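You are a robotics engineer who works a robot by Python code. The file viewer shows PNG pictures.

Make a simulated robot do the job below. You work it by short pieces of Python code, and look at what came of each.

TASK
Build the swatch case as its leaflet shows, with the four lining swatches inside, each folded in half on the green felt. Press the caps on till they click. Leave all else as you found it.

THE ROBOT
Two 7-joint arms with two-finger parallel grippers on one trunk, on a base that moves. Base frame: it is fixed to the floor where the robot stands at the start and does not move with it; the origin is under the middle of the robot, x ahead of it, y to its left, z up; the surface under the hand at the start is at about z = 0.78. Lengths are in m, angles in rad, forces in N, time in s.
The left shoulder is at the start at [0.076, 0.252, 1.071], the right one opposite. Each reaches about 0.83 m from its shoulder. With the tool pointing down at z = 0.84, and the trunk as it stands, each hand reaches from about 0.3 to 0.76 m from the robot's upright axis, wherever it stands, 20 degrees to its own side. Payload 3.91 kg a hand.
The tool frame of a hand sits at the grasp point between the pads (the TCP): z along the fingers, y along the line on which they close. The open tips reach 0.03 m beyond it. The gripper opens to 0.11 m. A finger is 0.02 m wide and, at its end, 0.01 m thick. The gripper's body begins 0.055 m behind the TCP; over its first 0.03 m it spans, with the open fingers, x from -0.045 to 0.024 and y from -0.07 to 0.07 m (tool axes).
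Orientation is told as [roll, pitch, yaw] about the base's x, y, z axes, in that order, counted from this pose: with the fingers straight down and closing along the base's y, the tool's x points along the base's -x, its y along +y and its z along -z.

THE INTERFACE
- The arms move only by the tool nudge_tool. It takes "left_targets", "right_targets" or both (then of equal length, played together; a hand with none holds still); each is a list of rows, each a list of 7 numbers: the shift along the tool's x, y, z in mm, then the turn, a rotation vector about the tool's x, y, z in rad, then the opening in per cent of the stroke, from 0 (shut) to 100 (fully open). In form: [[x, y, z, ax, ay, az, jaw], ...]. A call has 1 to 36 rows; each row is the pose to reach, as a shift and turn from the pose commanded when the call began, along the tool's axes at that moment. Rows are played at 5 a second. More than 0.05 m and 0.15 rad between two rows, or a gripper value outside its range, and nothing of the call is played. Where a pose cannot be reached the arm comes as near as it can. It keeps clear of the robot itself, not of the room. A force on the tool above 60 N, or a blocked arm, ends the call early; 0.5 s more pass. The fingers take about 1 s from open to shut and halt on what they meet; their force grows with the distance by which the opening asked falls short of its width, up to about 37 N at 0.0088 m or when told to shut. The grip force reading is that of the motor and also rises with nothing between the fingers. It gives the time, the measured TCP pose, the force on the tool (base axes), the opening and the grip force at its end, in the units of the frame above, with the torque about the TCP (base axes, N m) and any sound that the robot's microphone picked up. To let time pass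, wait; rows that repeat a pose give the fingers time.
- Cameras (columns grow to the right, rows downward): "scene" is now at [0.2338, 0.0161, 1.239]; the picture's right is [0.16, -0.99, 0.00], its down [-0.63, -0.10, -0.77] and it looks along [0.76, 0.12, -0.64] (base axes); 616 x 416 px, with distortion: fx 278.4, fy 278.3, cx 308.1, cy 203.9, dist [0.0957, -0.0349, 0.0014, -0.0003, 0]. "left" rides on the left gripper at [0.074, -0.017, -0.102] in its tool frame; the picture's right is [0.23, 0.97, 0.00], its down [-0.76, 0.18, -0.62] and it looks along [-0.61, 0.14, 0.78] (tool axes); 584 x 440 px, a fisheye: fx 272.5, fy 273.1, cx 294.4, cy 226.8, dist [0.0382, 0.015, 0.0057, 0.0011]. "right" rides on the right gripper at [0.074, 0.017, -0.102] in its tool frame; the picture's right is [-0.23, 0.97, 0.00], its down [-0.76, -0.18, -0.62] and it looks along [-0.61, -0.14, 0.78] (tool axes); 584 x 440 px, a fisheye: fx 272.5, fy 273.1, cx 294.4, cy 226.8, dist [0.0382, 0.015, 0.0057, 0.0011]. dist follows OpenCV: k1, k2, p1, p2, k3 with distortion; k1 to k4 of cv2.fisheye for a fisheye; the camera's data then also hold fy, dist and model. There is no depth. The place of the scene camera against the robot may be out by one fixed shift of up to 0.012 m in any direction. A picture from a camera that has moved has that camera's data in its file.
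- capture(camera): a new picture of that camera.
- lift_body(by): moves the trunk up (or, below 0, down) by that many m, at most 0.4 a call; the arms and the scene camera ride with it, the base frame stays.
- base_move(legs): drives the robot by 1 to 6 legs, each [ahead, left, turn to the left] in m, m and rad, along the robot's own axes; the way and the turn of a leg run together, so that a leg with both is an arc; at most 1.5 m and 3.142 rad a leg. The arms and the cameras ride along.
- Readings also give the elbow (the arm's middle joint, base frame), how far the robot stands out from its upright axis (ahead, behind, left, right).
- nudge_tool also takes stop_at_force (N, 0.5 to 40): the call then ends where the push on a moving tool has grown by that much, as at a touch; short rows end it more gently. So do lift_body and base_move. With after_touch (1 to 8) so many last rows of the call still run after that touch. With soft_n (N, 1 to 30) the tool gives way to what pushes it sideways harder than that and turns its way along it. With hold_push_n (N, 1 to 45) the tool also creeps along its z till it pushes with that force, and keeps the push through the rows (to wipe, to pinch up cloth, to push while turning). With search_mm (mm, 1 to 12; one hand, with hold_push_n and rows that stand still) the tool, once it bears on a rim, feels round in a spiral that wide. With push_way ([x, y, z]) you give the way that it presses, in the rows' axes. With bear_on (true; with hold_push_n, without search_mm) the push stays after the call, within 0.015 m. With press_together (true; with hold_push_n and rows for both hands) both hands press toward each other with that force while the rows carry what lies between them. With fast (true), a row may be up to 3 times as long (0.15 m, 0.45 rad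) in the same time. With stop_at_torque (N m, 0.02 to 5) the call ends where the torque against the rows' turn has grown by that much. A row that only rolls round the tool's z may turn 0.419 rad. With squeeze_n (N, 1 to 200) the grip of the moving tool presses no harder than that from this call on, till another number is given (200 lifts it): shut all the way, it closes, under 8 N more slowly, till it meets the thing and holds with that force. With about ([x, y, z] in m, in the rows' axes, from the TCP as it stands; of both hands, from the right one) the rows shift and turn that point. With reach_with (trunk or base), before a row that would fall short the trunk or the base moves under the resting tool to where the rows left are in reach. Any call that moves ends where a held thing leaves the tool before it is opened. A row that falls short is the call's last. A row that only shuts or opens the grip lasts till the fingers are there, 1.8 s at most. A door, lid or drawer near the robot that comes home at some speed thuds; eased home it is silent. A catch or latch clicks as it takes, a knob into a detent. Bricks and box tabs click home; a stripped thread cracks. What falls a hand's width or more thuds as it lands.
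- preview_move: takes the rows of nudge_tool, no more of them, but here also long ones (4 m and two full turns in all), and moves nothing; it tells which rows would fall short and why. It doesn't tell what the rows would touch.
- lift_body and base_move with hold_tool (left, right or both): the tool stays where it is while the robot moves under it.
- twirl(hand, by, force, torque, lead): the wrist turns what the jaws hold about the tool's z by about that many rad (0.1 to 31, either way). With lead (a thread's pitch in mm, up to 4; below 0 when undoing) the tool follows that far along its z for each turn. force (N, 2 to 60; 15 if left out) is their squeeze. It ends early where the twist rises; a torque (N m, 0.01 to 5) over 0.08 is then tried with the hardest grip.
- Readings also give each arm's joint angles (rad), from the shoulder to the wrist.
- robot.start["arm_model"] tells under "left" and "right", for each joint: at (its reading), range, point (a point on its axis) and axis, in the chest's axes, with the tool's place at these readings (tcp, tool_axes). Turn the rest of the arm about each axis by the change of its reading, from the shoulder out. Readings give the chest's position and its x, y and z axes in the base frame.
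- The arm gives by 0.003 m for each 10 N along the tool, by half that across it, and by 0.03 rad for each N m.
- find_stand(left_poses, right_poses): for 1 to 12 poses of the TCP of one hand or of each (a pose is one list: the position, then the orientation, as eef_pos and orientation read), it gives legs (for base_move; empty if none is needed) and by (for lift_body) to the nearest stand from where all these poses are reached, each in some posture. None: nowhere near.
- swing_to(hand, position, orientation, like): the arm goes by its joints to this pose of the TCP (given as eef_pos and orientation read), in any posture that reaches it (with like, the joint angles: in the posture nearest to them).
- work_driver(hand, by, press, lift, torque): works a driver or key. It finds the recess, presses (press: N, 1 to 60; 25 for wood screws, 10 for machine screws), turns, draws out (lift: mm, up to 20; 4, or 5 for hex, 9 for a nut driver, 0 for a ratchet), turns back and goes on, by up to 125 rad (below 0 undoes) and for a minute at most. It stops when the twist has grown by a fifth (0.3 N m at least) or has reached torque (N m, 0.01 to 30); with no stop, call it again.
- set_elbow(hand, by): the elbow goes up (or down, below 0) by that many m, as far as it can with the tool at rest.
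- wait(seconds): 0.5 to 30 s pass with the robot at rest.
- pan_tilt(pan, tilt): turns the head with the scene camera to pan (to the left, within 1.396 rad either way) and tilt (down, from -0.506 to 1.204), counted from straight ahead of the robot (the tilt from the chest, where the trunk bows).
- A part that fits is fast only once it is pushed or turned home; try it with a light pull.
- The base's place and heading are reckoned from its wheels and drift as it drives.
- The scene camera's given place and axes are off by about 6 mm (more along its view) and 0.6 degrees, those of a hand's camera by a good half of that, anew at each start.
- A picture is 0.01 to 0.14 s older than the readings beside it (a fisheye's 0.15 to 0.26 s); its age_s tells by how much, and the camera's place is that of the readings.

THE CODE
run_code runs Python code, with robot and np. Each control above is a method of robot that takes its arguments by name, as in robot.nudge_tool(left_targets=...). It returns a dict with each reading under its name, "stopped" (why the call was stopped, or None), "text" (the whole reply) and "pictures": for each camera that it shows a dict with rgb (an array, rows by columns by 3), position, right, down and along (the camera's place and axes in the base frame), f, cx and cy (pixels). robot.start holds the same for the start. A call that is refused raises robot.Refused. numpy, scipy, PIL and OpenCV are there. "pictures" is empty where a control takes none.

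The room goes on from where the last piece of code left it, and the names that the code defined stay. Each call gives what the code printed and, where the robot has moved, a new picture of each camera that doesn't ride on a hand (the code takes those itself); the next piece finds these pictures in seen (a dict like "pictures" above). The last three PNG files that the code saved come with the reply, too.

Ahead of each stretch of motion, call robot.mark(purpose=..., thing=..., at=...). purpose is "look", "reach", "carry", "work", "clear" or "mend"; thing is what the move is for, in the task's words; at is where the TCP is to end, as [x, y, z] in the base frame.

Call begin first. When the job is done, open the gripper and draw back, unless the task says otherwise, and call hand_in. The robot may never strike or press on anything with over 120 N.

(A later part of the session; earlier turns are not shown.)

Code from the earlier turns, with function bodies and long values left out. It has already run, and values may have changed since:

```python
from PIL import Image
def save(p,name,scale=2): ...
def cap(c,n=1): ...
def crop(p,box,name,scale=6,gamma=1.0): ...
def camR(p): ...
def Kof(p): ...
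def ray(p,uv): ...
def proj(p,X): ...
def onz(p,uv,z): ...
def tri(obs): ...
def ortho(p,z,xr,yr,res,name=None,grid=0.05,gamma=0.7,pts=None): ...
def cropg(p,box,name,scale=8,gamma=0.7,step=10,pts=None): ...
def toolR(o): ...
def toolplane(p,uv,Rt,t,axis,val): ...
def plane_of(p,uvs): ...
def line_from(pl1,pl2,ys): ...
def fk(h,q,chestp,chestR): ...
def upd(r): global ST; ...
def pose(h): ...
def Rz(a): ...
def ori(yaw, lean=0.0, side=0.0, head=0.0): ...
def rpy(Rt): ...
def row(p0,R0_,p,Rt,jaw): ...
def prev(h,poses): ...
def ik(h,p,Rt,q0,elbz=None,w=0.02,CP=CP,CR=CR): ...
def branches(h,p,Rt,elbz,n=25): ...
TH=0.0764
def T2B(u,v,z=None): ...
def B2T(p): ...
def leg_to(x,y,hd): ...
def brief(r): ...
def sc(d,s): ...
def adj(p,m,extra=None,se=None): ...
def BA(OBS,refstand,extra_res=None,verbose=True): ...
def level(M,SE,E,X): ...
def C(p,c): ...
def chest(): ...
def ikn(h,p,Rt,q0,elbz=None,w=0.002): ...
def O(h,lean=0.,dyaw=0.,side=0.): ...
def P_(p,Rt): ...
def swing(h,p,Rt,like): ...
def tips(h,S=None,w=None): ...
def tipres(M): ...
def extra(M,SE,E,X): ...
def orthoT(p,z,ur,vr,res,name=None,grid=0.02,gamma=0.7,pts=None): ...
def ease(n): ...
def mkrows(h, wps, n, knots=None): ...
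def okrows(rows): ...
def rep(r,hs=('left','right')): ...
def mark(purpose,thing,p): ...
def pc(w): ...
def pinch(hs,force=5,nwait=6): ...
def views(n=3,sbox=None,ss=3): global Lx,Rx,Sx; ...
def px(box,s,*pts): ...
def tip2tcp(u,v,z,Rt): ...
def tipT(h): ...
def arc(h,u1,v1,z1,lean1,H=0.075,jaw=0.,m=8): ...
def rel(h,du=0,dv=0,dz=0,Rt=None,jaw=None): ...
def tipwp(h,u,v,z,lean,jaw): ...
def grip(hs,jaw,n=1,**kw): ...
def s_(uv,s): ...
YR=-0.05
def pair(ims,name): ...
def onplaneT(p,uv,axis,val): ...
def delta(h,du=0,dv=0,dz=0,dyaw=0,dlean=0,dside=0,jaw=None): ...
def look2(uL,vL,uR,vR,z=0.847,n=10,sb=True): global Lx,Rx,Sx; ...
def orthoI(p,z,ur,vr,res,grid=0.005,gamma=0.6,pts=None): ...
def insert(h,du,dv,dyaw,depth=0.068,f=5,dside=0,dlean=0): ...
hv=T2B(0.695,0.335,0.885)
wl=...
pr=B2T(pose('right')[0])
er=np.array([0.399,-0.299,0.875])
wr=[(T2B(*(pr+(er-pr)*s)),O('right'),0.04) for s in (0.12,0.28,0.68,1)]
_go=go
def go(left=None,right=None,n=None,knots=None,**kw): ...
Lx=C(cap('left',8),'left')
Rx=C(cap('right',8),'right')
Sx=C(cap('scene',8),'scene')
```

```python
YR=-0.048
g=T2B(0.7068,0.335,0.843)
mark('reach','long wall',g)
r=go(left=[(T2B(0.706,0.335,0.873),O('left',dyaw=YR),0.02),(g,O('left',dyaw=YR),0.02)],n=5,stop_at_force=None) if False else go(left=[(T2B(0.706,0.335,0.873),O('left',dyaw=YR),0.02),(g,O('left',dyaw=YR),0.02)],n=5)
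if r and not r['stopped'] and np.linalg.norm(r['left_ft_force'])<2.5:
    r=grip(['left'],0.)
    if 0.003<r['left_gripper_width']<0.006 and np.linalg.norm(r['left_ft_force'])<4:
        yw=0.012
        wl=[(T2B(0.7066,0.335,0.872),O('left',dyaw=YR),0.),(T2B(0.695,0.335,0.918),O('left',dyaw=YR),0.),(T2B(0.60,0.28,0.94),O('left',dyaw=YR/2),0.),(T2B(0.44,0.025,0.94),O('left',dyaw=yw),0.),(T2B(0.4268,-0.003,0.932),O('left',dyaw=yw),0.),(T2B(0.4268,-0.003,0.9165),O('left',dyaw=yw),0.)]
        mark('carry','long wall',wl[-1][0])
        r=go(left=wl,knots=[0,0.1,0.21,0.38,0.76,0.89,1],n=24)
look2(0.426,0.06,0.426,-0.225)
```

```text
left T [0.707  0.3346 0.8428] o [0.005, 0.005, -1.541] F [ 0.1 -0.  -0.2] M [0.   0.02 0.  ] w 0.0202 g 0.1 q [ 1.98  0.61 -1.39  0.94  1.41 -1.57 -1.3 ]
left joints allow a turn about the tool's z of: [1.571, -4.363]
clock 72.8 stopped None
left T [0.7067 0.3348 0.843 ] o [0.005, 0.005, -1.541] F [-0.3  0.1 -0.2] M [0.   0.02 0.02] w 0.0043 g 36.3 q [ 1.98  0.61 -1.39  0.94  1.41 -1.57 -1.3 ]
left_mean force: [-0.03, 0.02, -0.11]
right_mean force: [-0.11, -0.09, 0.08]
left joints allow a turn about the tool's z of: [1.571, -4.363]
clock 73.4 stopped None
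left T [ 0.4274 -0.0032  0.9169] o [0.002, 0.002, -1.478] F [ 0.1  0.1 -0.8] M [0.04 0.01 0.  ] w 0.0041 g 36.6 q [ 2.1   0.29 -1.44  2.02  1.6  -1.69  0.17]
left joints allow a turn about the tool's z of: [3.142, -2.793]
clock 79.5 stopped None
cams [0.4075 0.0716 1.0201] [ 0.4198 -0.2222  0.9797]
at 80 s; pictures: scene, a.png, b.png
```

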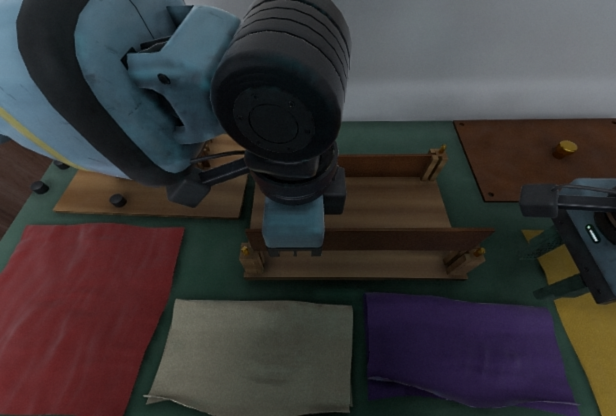

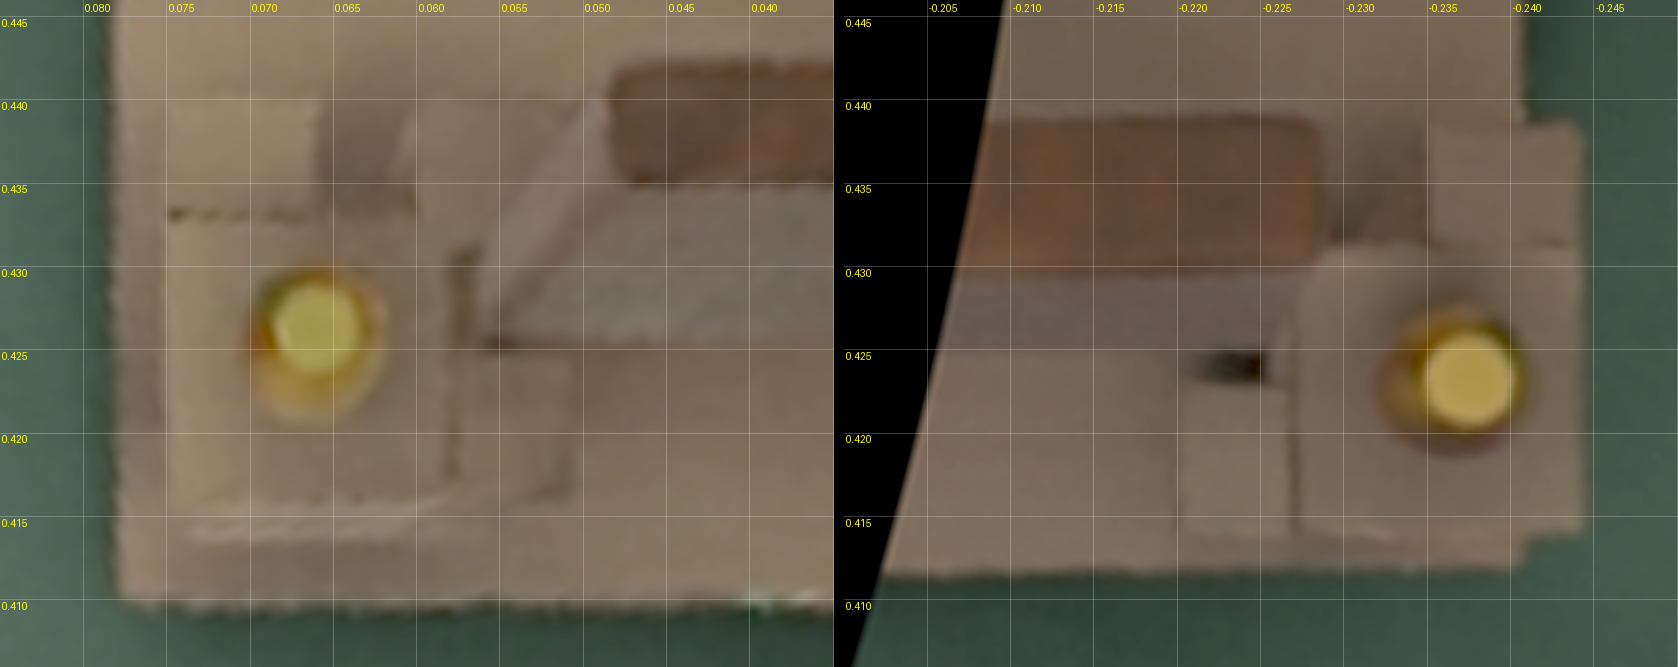

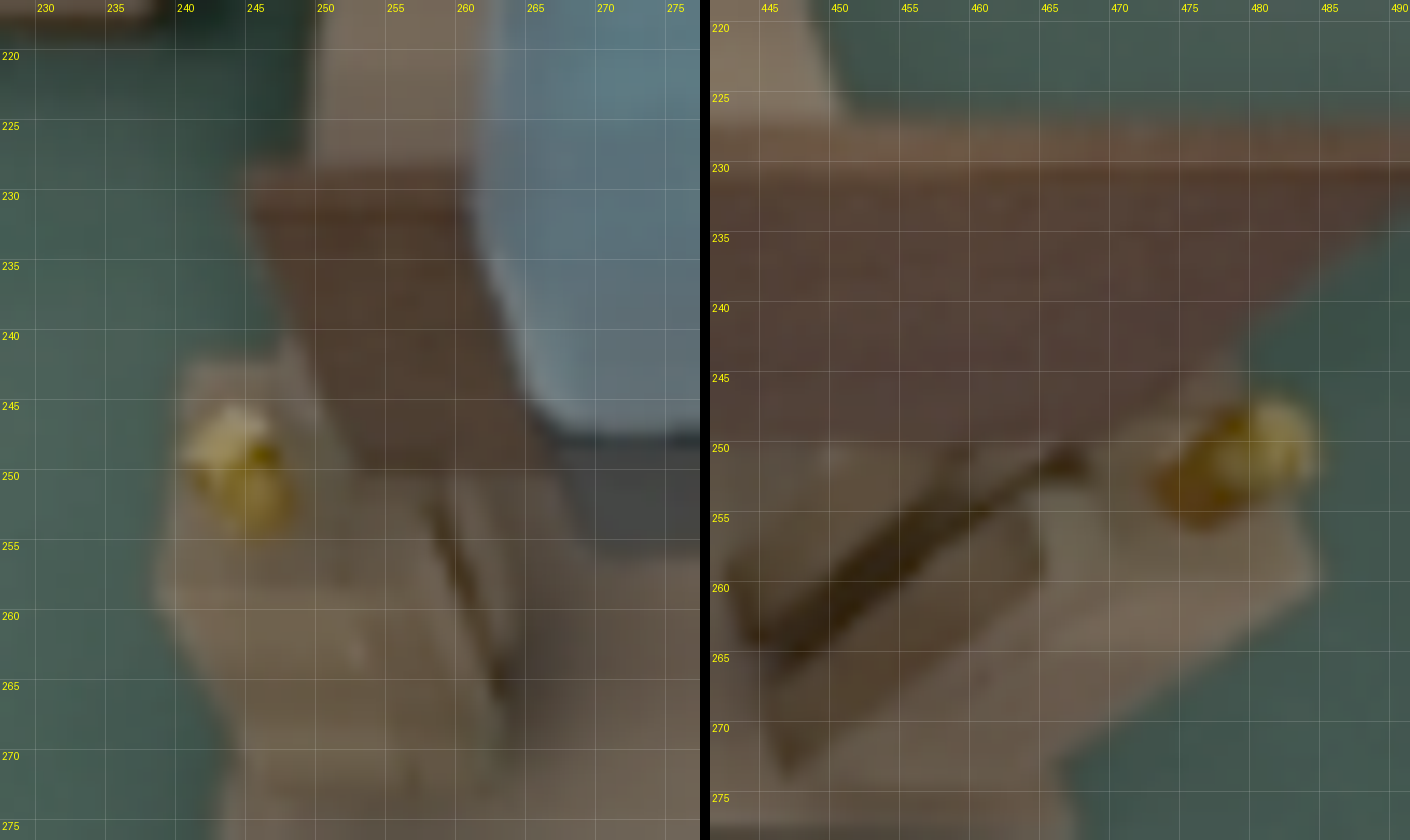

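```python
mark('work','long wall',delta('left',dz=-0.065)[0])
r=insert('left',0.0004,0.0,-0.0062,depth=0.07)
look2(0.426,0.06,0.426,-0.225)
```

```text
left T [ 0.4273 -0.0034  0.8525] o [0.003, 0.003, -1.487] F [ 0.5 -0.1  0.2] M [0.07 0.03 0.02] w 0.0041 g 37.1 q [ 2.01  0.3  -1.55  2.02  1.46 -1.61  0.15]
left joints allow a turn about the tool's z of: [3.142, -2.793]
stopped in row 19 (left hand): the force on the tool changed by as much as was asked; the commanded pose now lies on the row's line, as far along as the tool got
clock 83.8 stopped stopped in row 19 (left hand): the force on the tool changed by as much as was asked; the commanded pose now lies on the row's line, as far along as the tool got
cams [0.4082 0.0713 0.9558] [ 0.4196 -0.2222  0.9797]
at 84 s; pictures: scene, a.png, b.png
```

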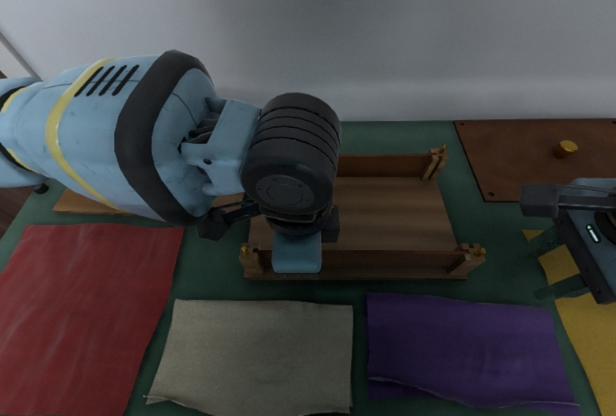

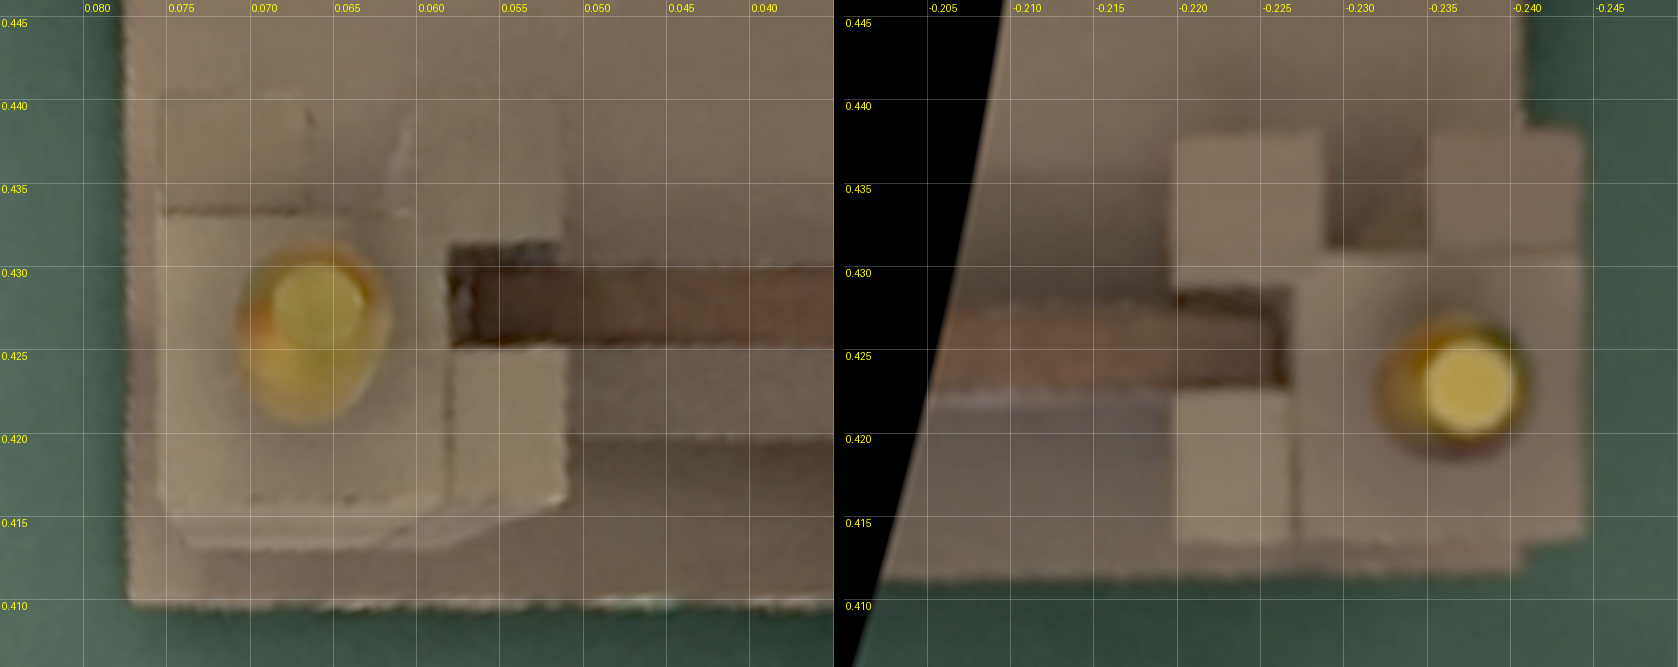

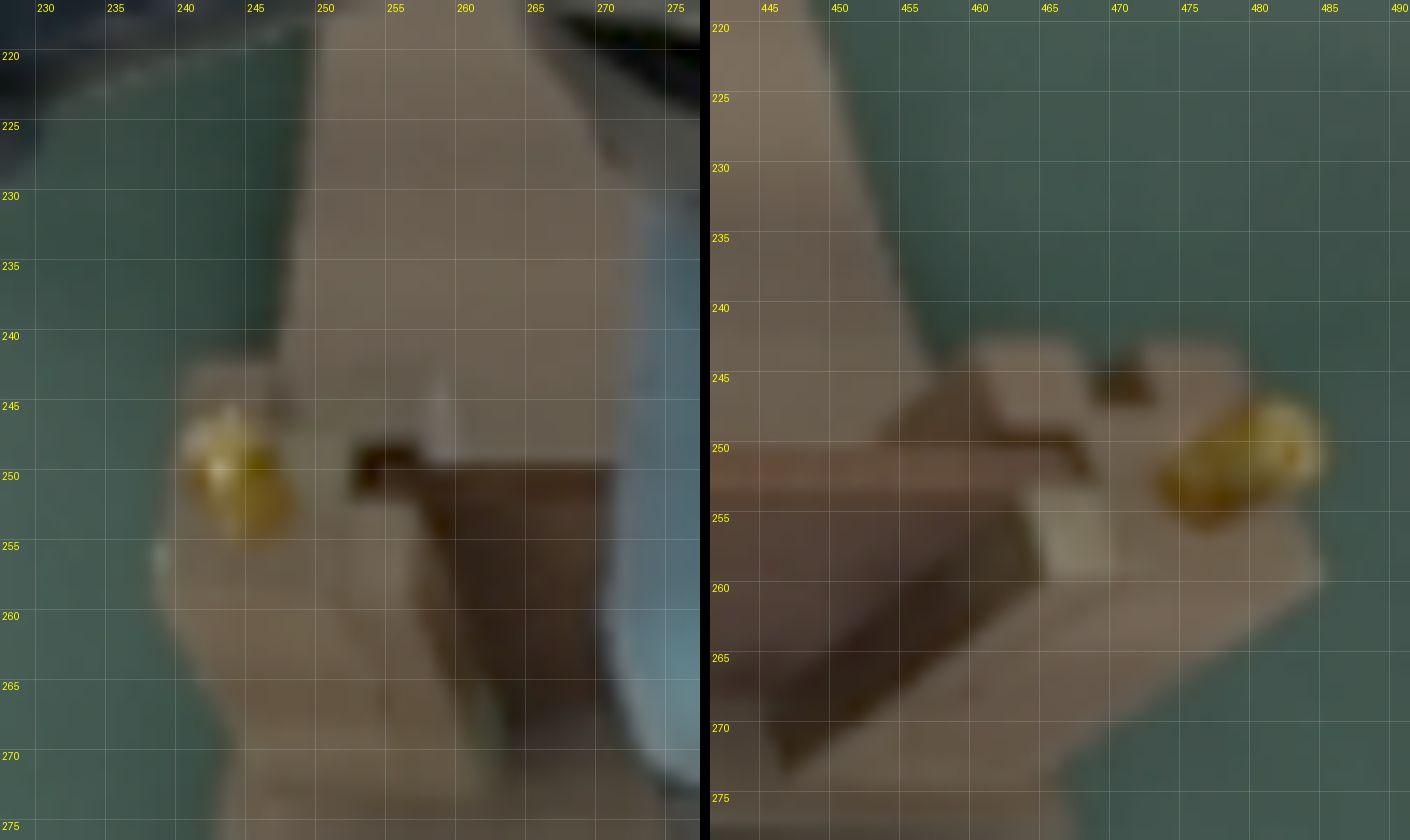

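```python
from scipy.ndimage import map_coordinates, gaussian_filter1d
def sample(p,PT_):
    uv=proj(p,np.array(PT_)@Rz(TH).T)
    return np.stack([map_coordinates(p['rgb'][...,c].astype(float),[uv[:,1],uv[:,0]],order=1,mode='nearest') for c in range(3)],1)
def fitline(p,z,a,b,hw=0.004,n=40,feat=lambda c:c[:,0]-c[:,1],sign=0,sm=0.0003):
    a=np.array(a,float); b=np.array(b,float); d=(b-a)/np.linalg.norm(b-a); nn=np.array([-d[1],d[0]])
    s=np.arange(-hw,hw,0.00005); pts=[]; st_=[]
    for t in np.linspace(0,1,n):
        f=0
        for o in (-0.0006,0,0.0006):
            Q=a+(b-a)*t+d*o+s[:,None]*nn
            f=f+feat(sample(p,np.c_[Q,np.full(len(s),z)]))
        g=gaussian_filter1d(f,sm/0.00005,order=1,mode='nearest'); g=np.abs(g) if sign==0 else g*sign
        i=g.argmax(); pts.append((t*np.linalg.norm(b-a),s[i])); st_.append(g[i])
    pts=np.array(pts); w=np.ones(len(pts),bool)
    for _ in range(4):
        c=np.polyfit(pts[w,0],pts[w,1],1); e=pts[:,1]-np.polyval(c,pts[:,0]); w=np.abs(e)<max(2.2*e[w].std(),0.0001)
    L=np.linalg.norm(b-a); A=a+nn*c[1]; B=b+nn*np.polyval(c,L)
    return A,B,np.arctan2(*(B-A)[::-1]),e[w].std(),w.mean()
def yawT(h):
    x=B2T(pose(h)[1][:,0]); return np.arctan2(-x[1],-x[0])
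Lcal=C(cap('left',16),'left')
orthoT(Lcal,0.789,(0.33,0.65),(-0.02,0.12),0.0003,'a.png',grid=0.02,gamma=0.6)
A,B,ang,sd,fr=fitline(Lcal,0.789,(0.45,0.0825),(0.585,0.0835),hw=0.005); print(A,B,ang,sd,fr,'yaw',yawT('left'),'case - tool',ang-yawT('left')-np.pi/2)
for z,u in ((0.8475,0.4298),):
    print(fitline(Lcal,z,(u,0.048),(u,0.012),hw=0.0015,n=25,feat=lambda c:c[:,0]-c[:,2]))
```

```text
[0.45   0.0809] [0.585  0.0816] 0.0051951035432229245 8.248246502218606e-05 0.95 yaw -1.5634 case - tool -0.002201223251673712
(array([0.4296, 0.048 ]), array([0.4301, 0.012 ]), np.float64(-1.5552758340061228), np.float64(0.00015962246937529975), np.float64(0.96))
at 84 s; pictures: a.png
```

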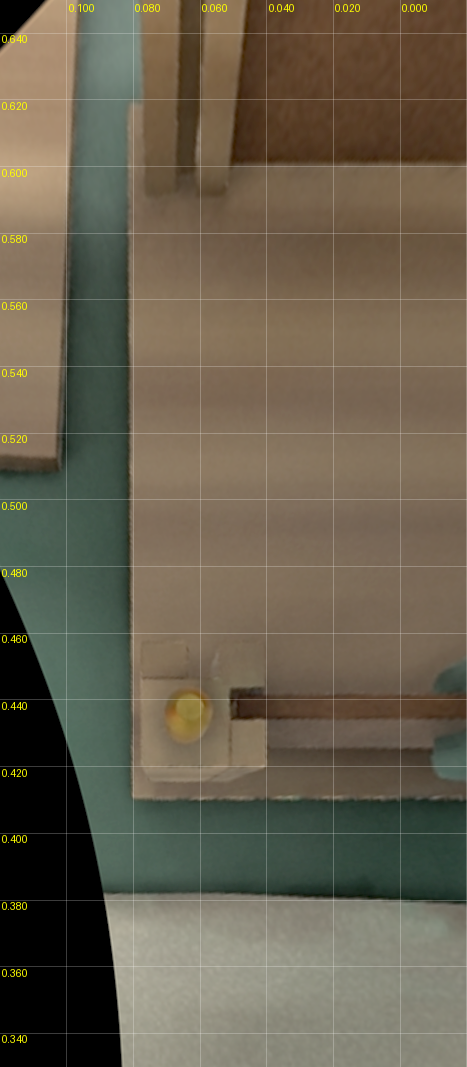

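```python
mark('clear','long wall',T2B(0.427,0,0.9))
r=grip(['left'],0.02)
YR=-0.048
hv=T2B(0.597,0.277,0.885)
wl=[(T2B(0.4275,-0.003,0.886),O('left'),0.02),(T2B(0.445,0.03,0.908),O('left'),0.02),(T2B(0.55,0.2,0.906),O('left',dyaw=YR/2),0.02),(hv,O('left',dyaw=YR),0.02)]
mark('reach','short wall',hv)
r=go(left=wl,knots=[0,0.14,0.3,0.74,1],n=14)
Lx=C(cap('left',8),'left'); Sx=C(cap('scene',8),'scene')
orthoT(Lx,0.838,(0.55,0.67),(0.21,0.36),0.00016,'a.png',grid=0.01,gamma=0.55)
print(B2T(onz(Sx,[s_((193,311),2),s_((393,318),2),s_((213,281),2),s_((403,288),2)],0.838)))
```

```text
left T [ 0.4272 -0.0034  0.8525] o [0.003, 0.003, -1.487] F [ 0.2 -0.  -0.3] M [0.01 0.03 0.  ] w 0.0202 g 0.0 q [ 2.01  0.3  -1.55  2.02  1.46 -1.61  0.15]
left_mean force: [0.18, -0.02, -0.19]
right_mean force: [0.01, -0.01, -0.01]
left joints allow a turn about the tool's z of: [3.142, -2.793]
clock 84.3 stopped None
left T [0.5973 0.2771 0.8849] o [0.0, -0.004, -1.543] F [ 0.1 -0.1 -0.2] M [0.   0.01 0.  ] w 0.0202 g 0.1 q [ 2.05  0.86 -1.46  1.64  1.53 -1.63 -0.85]
left joints allow a turn about the tool's z of: [2.094, -3.84]
clock 88.0 stopped None
[[0.6019 0.3362 0.838 ]
 [0.5976 0.1749 0.838 ]
 [0.6363 0.3332 0.838 ]
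 [0.6322 0.1735 0.838 ]]
at 88 s; pictures: scene, a.png
```

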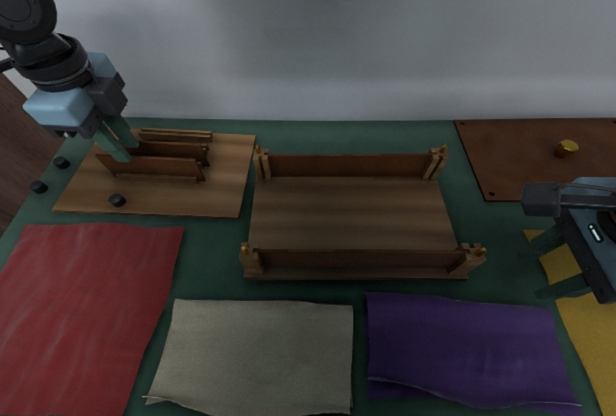

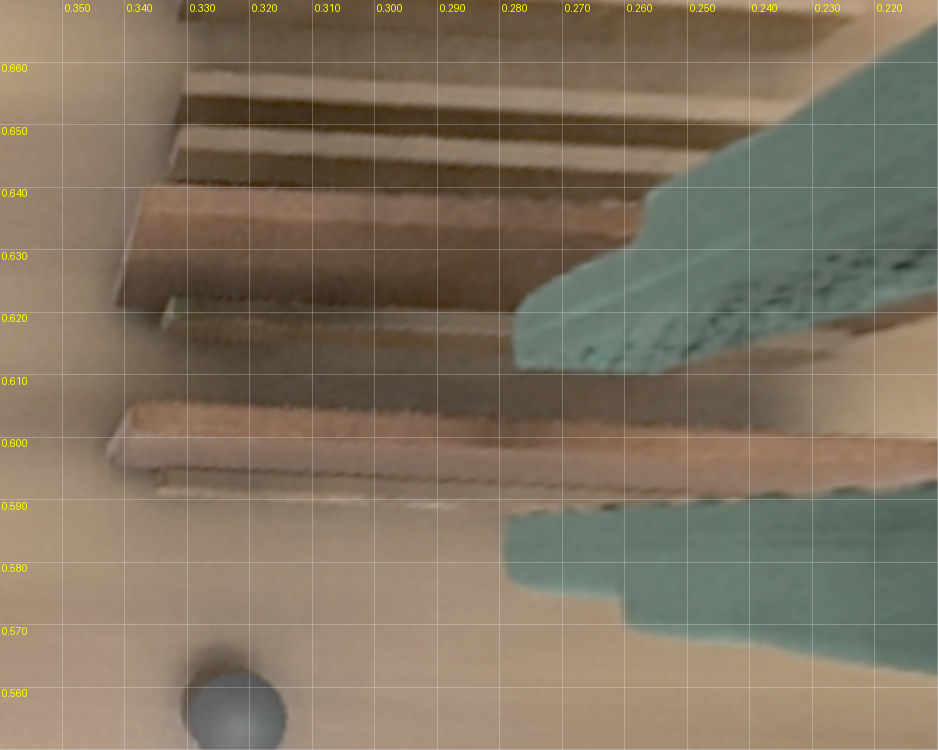

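```python
YR=-0.045
g=T2B(0.6004,0.2785,0.843)
mark('reach','short wall',g)
r=go(left=[(T2B(0.600,0.2783,0.873),O('left',dyaw=YR),0.02),(g,O('left',dyaw=YR),0.02)],n=5)
if r and not r['stopped'] and np.linalg.norm(r['left_ft_force'])<2.5:
    r=grip(['left'],0.)
    if 0.003<r['left_gripper_width']<0.006 and np.linalg.norm(r['left_ft_force'])<4:
        yw=np.pi/2+0.0074
        wl=[(T2B(0.6004,0.2785,0.872),O('left',dyaw=YR),0.),(T2B(0.598,0.275,0.915),O('left',dyaw=YR),0.),(T2B(0.57,0.225,0.94),O('left',dyaw=0.4),0.),(T2B(0.505,0.09,0.94),O('left',dyaw=yw-0.2),0.),(T2B(0.4947,0.0637,0.934),O('left',dyaw=yw),0.),(T2B(0.4947,0.0637,0.9175),O('left',dyaw=yw),0.)]
        mark('carry','short wall',wl[-1][0])
        r=go(left=wl,knots=[0,0.1,0.21,0.38,0.72,0.88,1],n=24)
def look3(u,v,uf,vf):
    global Sx,Lx
    Sx=C(cap('scene',10),'scene'); Lx=C(cap('left',14),'left')
    pair([orthoI(Lx,0.847,(u-0.025,u+0.03),(v-0.025,v+0.025),0.00006),orthoI(Lx,0.789,(u-0.04,u+0.15),(v-0.12,v+0.12),0.00022,grid=0.02)],'a.png')
    ims=[]
    for a,b in ((u,v),(uf,vf)):
        c=proj(Sx,T2B(a,b,0.847))[0].round().astype(int); ims.append(cropg(Sx,(c[0]-25,c[1]-35,c[0]+25,c[1]+25),None,14,0.55,5))
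    pair(ims,'b.png'); print('cam',B2T(Lx['position']),'yaw',yawT('left'))
look3(0.433,0.063,0.596,0.065)
```

```text
left T [0.6007 0.278  0.8426] o [0.0, 0.005, -1.543] F [ 0.2  0.1 -0.2] M [-0.01  0.04  0.  ] w 0.0202 g 0.1 q [ 1.98  0.85 -1.48  1.61  1.47 -1.56 -0.86]
left joints allow a turn about the tool's z of: [2.094, -3.84]
clock 89.4 stopped None
left T [0.6006 0.2782 0.8426] o [-0.002, 0.005, -1.543] F [-0.  -0.1 -0.2] M [0.   0.05 0.01] w 0.0041 g 37.3 q [ 1.98  0.85 -1.48  1.61  1.47 -1.57 -0.86]
left_mean force: [0.1, 0.04, -0.14]
right_mean force: [0.03, -0.29, 0.38]
left joints allow a turn about the tool's z of: [2.094, -3.84]
clock 90.0 stopped None
left T [0.4954 0.0632 0.9173] o [0.002, -0.002, 0.089] F [ 0.1  0.2 -1. ] M [-0.03  0.02  0.  ] w 0.0041 g 36.9 q [ 2.12  0.48 -1.46  1.92  1.61 -1.68  1.45]
left joints allow a turn about the tool's z of: [4.363, -1.571]
clock 96.7 stopped None
cam [0.4209 0.0439 1.0205] yaw 0.01259999999999998
at 97 s; pictures: scene, a.png, b.png
```

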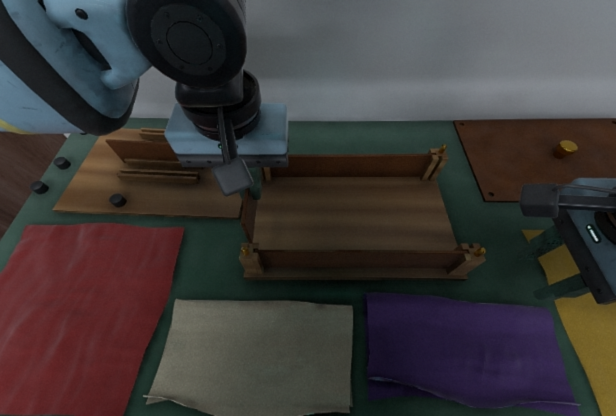

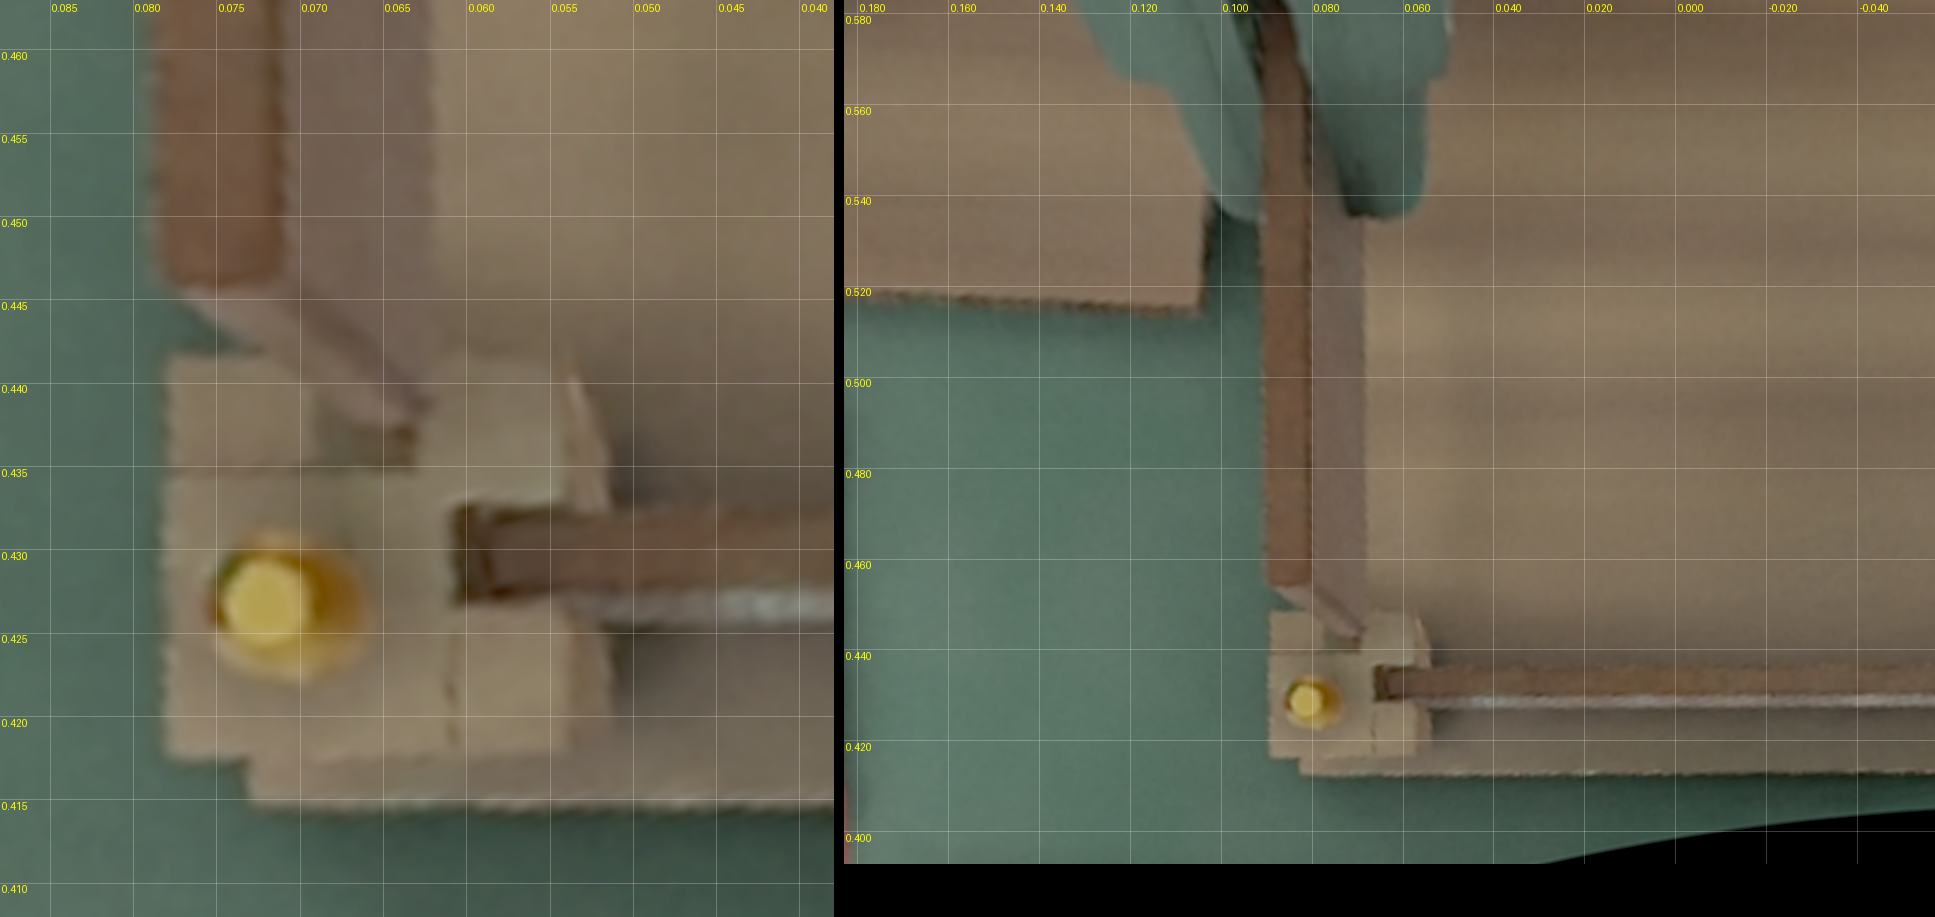

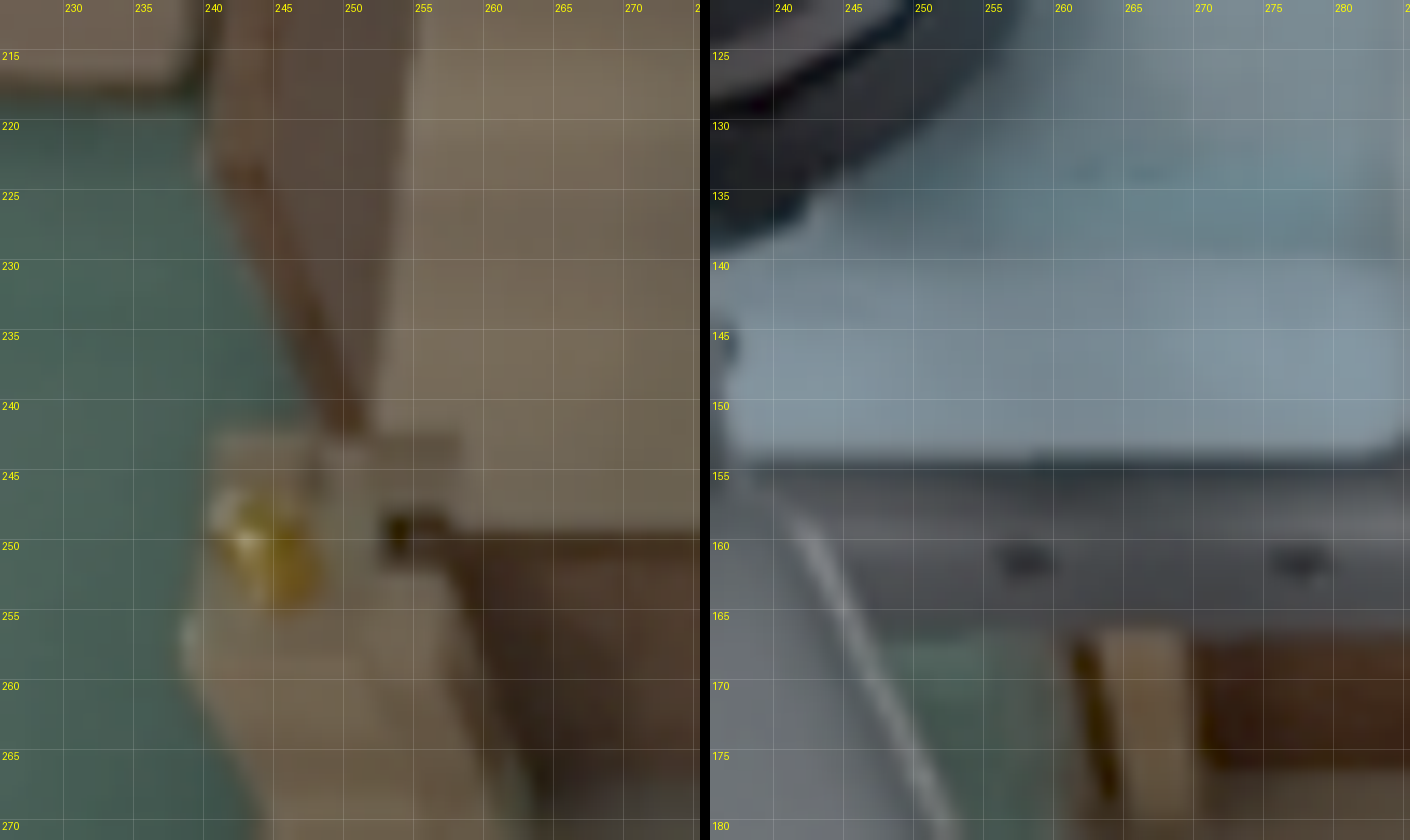

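```python
for a,b in (((0.4125,0.07),(0.4128,-0.06)),((0.4125,0.07),(0.413,-0.10))):
    A,B,ang,sd,fr=fitline(Lx,0.789,a,b,hw=0.003); print(A,B,ang+np.pi/2,sd,fr,'case - tool',ang+np.pi/2-yawT('left'))
print(fitline(Lx,0.847,(0.45,0.0617),(0.485,0.062),hw=0.002,n=25,feat=lambda c:c[:,1]-c[:,2]))
print(fitline(Lx,0.847,(0.45,0.0788),(0.495,0.079),hw=0.002,n=25))
print('Rcam case edge',fitline(C(cap('right',10),'right'),0.789,(0.45,-0.2435),(0.58,-0.2425),hw=0.005))
```

```text
[0.4123 0.07  ] [ 0.4128 -0.06  ] 0.004224852433563742 0.00019897512803614326 0.95 case - tool -0.008375147566436238
[0.4121 0.07  ] [ 0.4132 -0.1   ] 0.006141625296978814 0.00018308007182454077 0.95 case - tool -0.006458374703021165
(array([0.45 , 0.062]), array([0.485 , 0.0622]), np.float64(0.005985991208209568), np.float64(0.00020806957402545671), np.float64(0.96))
(array([0.45  , 0.0789]), array([0.495 , 0.0793]), np.float64(0.008075132599222372), np.float64(9.080791222727735e-05), np.float64(1.0))
Rcam case edge (array([ 0.45  , -0.2481]), array([ 0.58  , -0.2469]), np.float64(0.009825154590037417), np.float64(3.6719221884527304e-05), np.float64(0.95))
at 97 s; pictures: none, as the robot has not moved
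```

```python
mark('work','short wall',delta('left',dz=-0.065)[0])
r=insert('left',-0.0004,0.0026,-0.0042,depth=0.071)
look3(0.433,0.063,0.596,0.065)
```

```text
left T [0.4952 0.0655 0.8519] o [0.002, -0.002, 0.087] F [ 0.3 -0.   0.5] M [-0.03  0.08  0.02] w 0.0041 g 36.6 q [ 2.02  0.49 -1.54  1.93  1.48 -1.58  1.44]
left joints allow a turn about the tool's z of: [4.363, -1.571]
stopped in row 19 (left hand): the force on the tool changed by as much as was asked; the commanded pose now lies on the row's line, as far along as the tool got
clock 101.1 stopped stopped in row 19 (left hand): the force on the tool changed by as much as was asked; the commanded pose now lies on the row's line, as far along as the tool got
cam [0.4206 0.0463 0.9549] yaw 0.01059999999999999
at 101 s; pictures: scene, a.png, b.png
```

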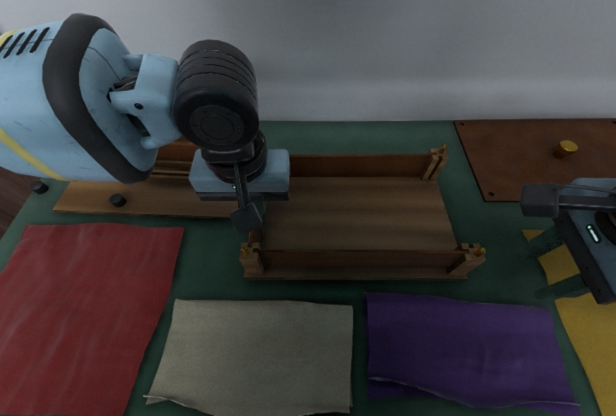

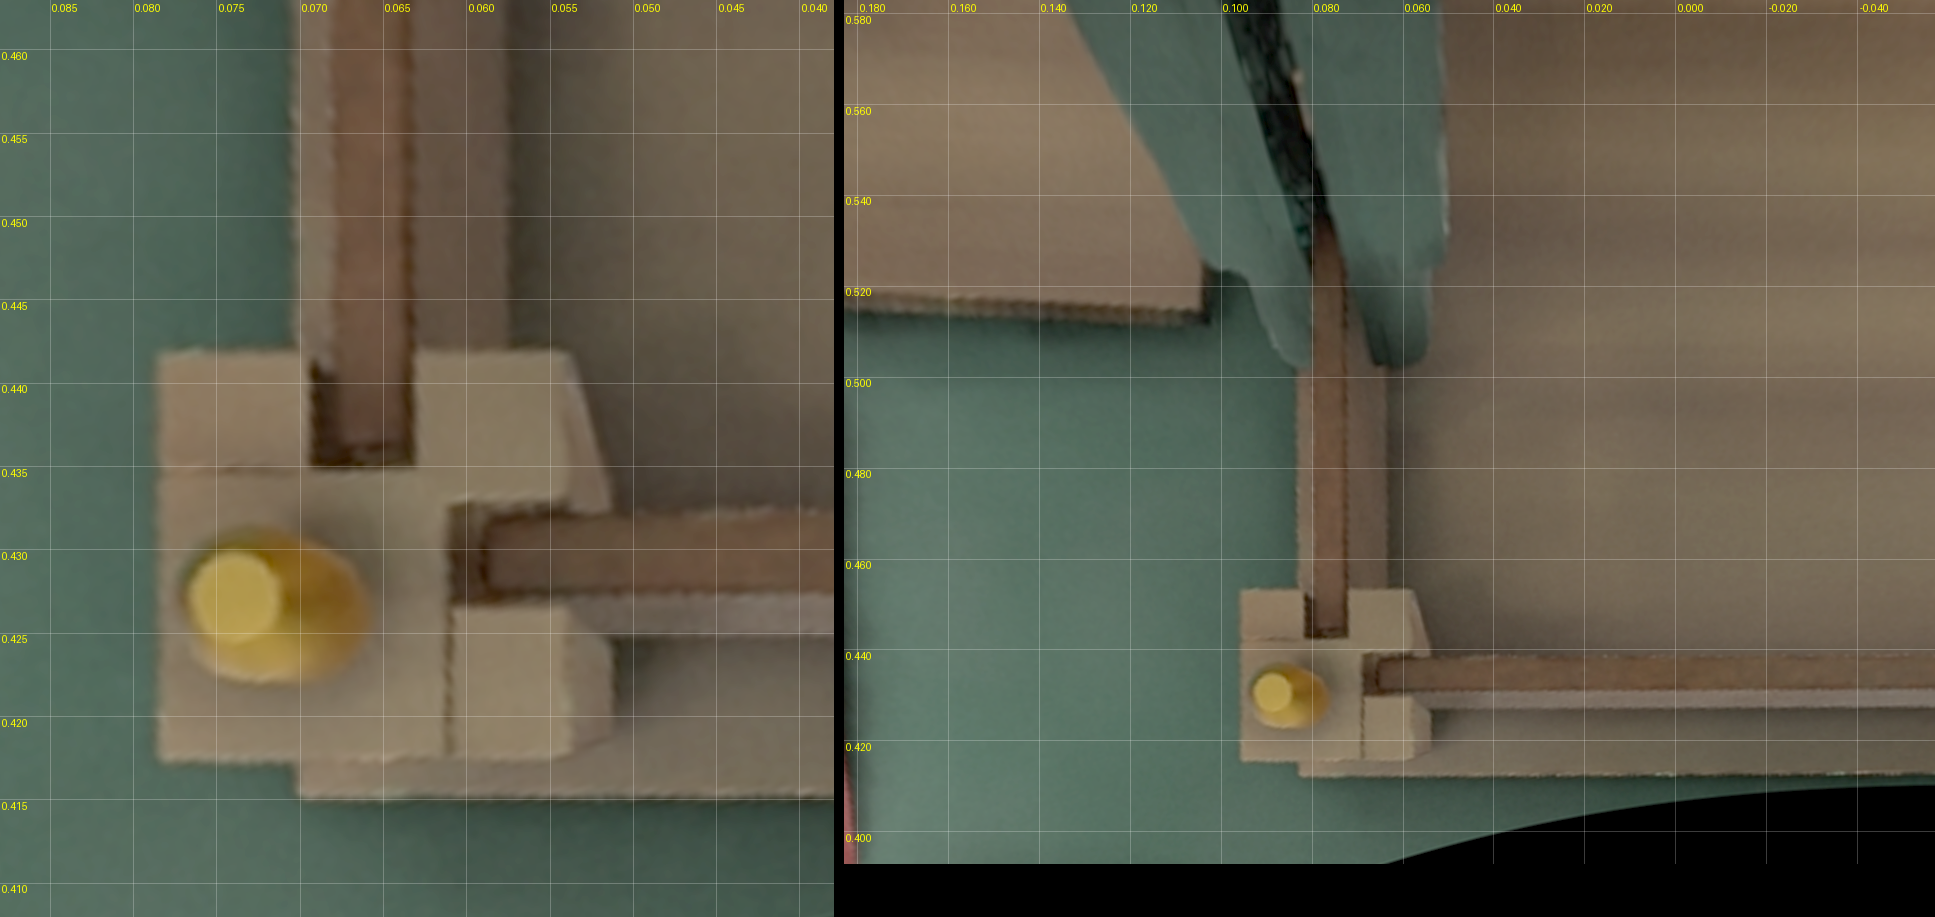

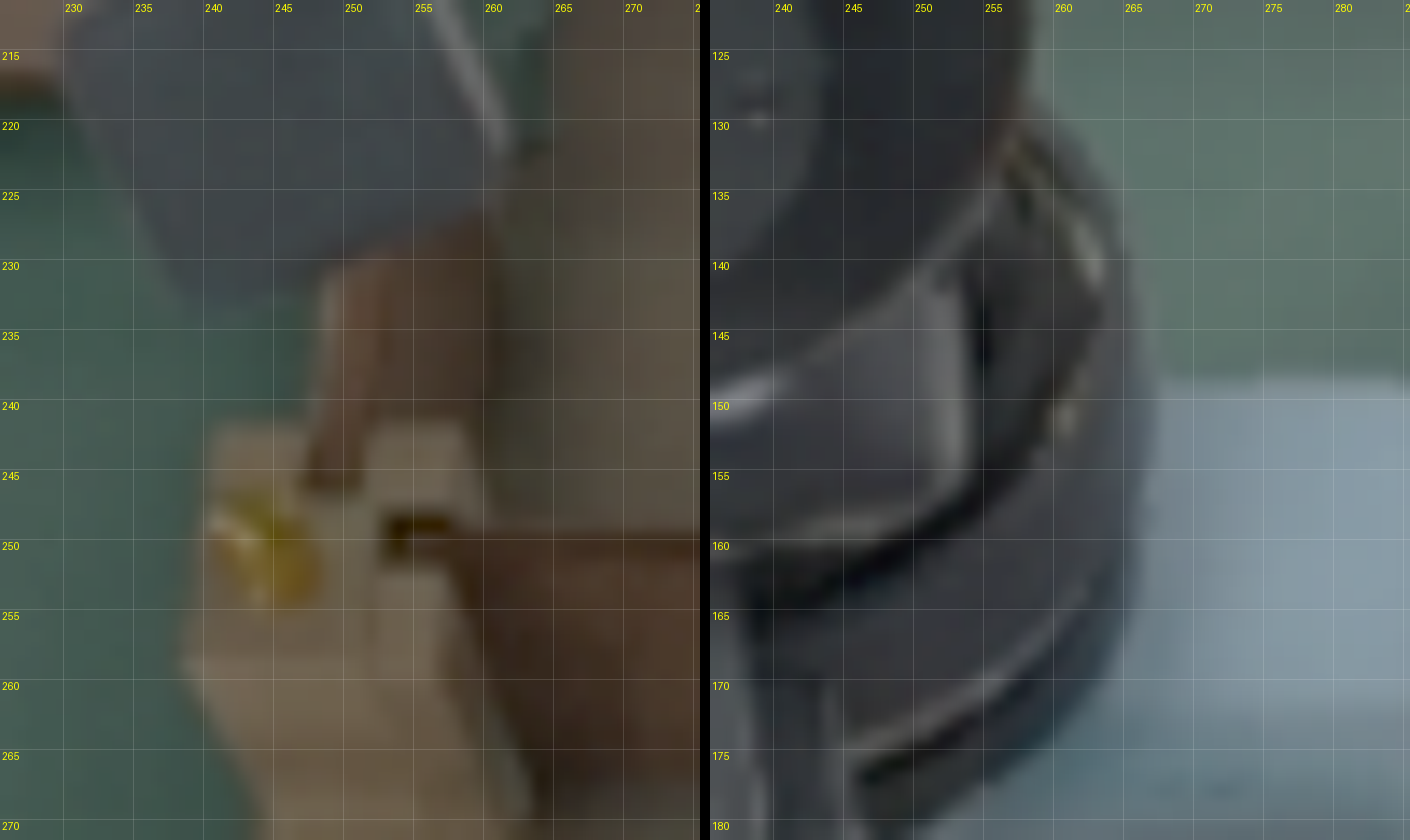

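```python
mark('clear','short wall',T2B(0.495,0.065,0.9))
r=grip(['left'],0.02)
YR=-0.045
hv=T2B(0.634,0.277,0.88)
wl=[(T2B(0.4952,0.0655,0.886),O('left',dyaw=np.pi/2),0.02),(T2B(0.505,0.085,0.908),O('left',dyaw=np.pi/2-0.2),0.02),(T2B(0.59,0.235,0.905),O('left',dyaw=0.3),0.02),(hv,O('left',dyaw=YR),0.02)]
mark('reach','short wall',hv)
r=go(left=wl,knots=[0,0.12,0.26,0.76,1],n=18)
Lx=C(cap('left',8),'left'); Sx=C(cap('scene',8),'scene')
orthoT(Lx,0.838,(0.58,0.69),(0.21,0.36),0.00016,'a.png',grid=0.01,gamma=0.55)
```

```text
left T [0.4953 0.0656 0.8518] o [0.002, -0.002, 0.087] F [ 0.3  0.2 -0.2] M [-0.02  0.03  0.01] w 0.0202 g 0.1 q [ 2.02  0.49 -1.54  1.93  1.48 -1.58  1.44]
left_mean force: [0.19, 0.14, -0.01]
right_mean force: [0.19, -0.56, 0.1]
left joints allow a turn about the tool's z of: [4.363, -1.571]
clock 101.7 stopped None
left T [0.6345 0.2773 0.8796] o [0.0, -0.005, -1.539] F [ 0.3  0.3 -0.4] M [-0.03  0.04  0.  ] w 0.0202 g 0.0 q [ 2.05  0.77 -1.46  1.45  1.52 -1.62 -0.95]
left joints allow a turn about the tool's z of: [1.92, -3.84]
clock 106.6 stopped None
at 107 s; pictures: scene, a.png
```

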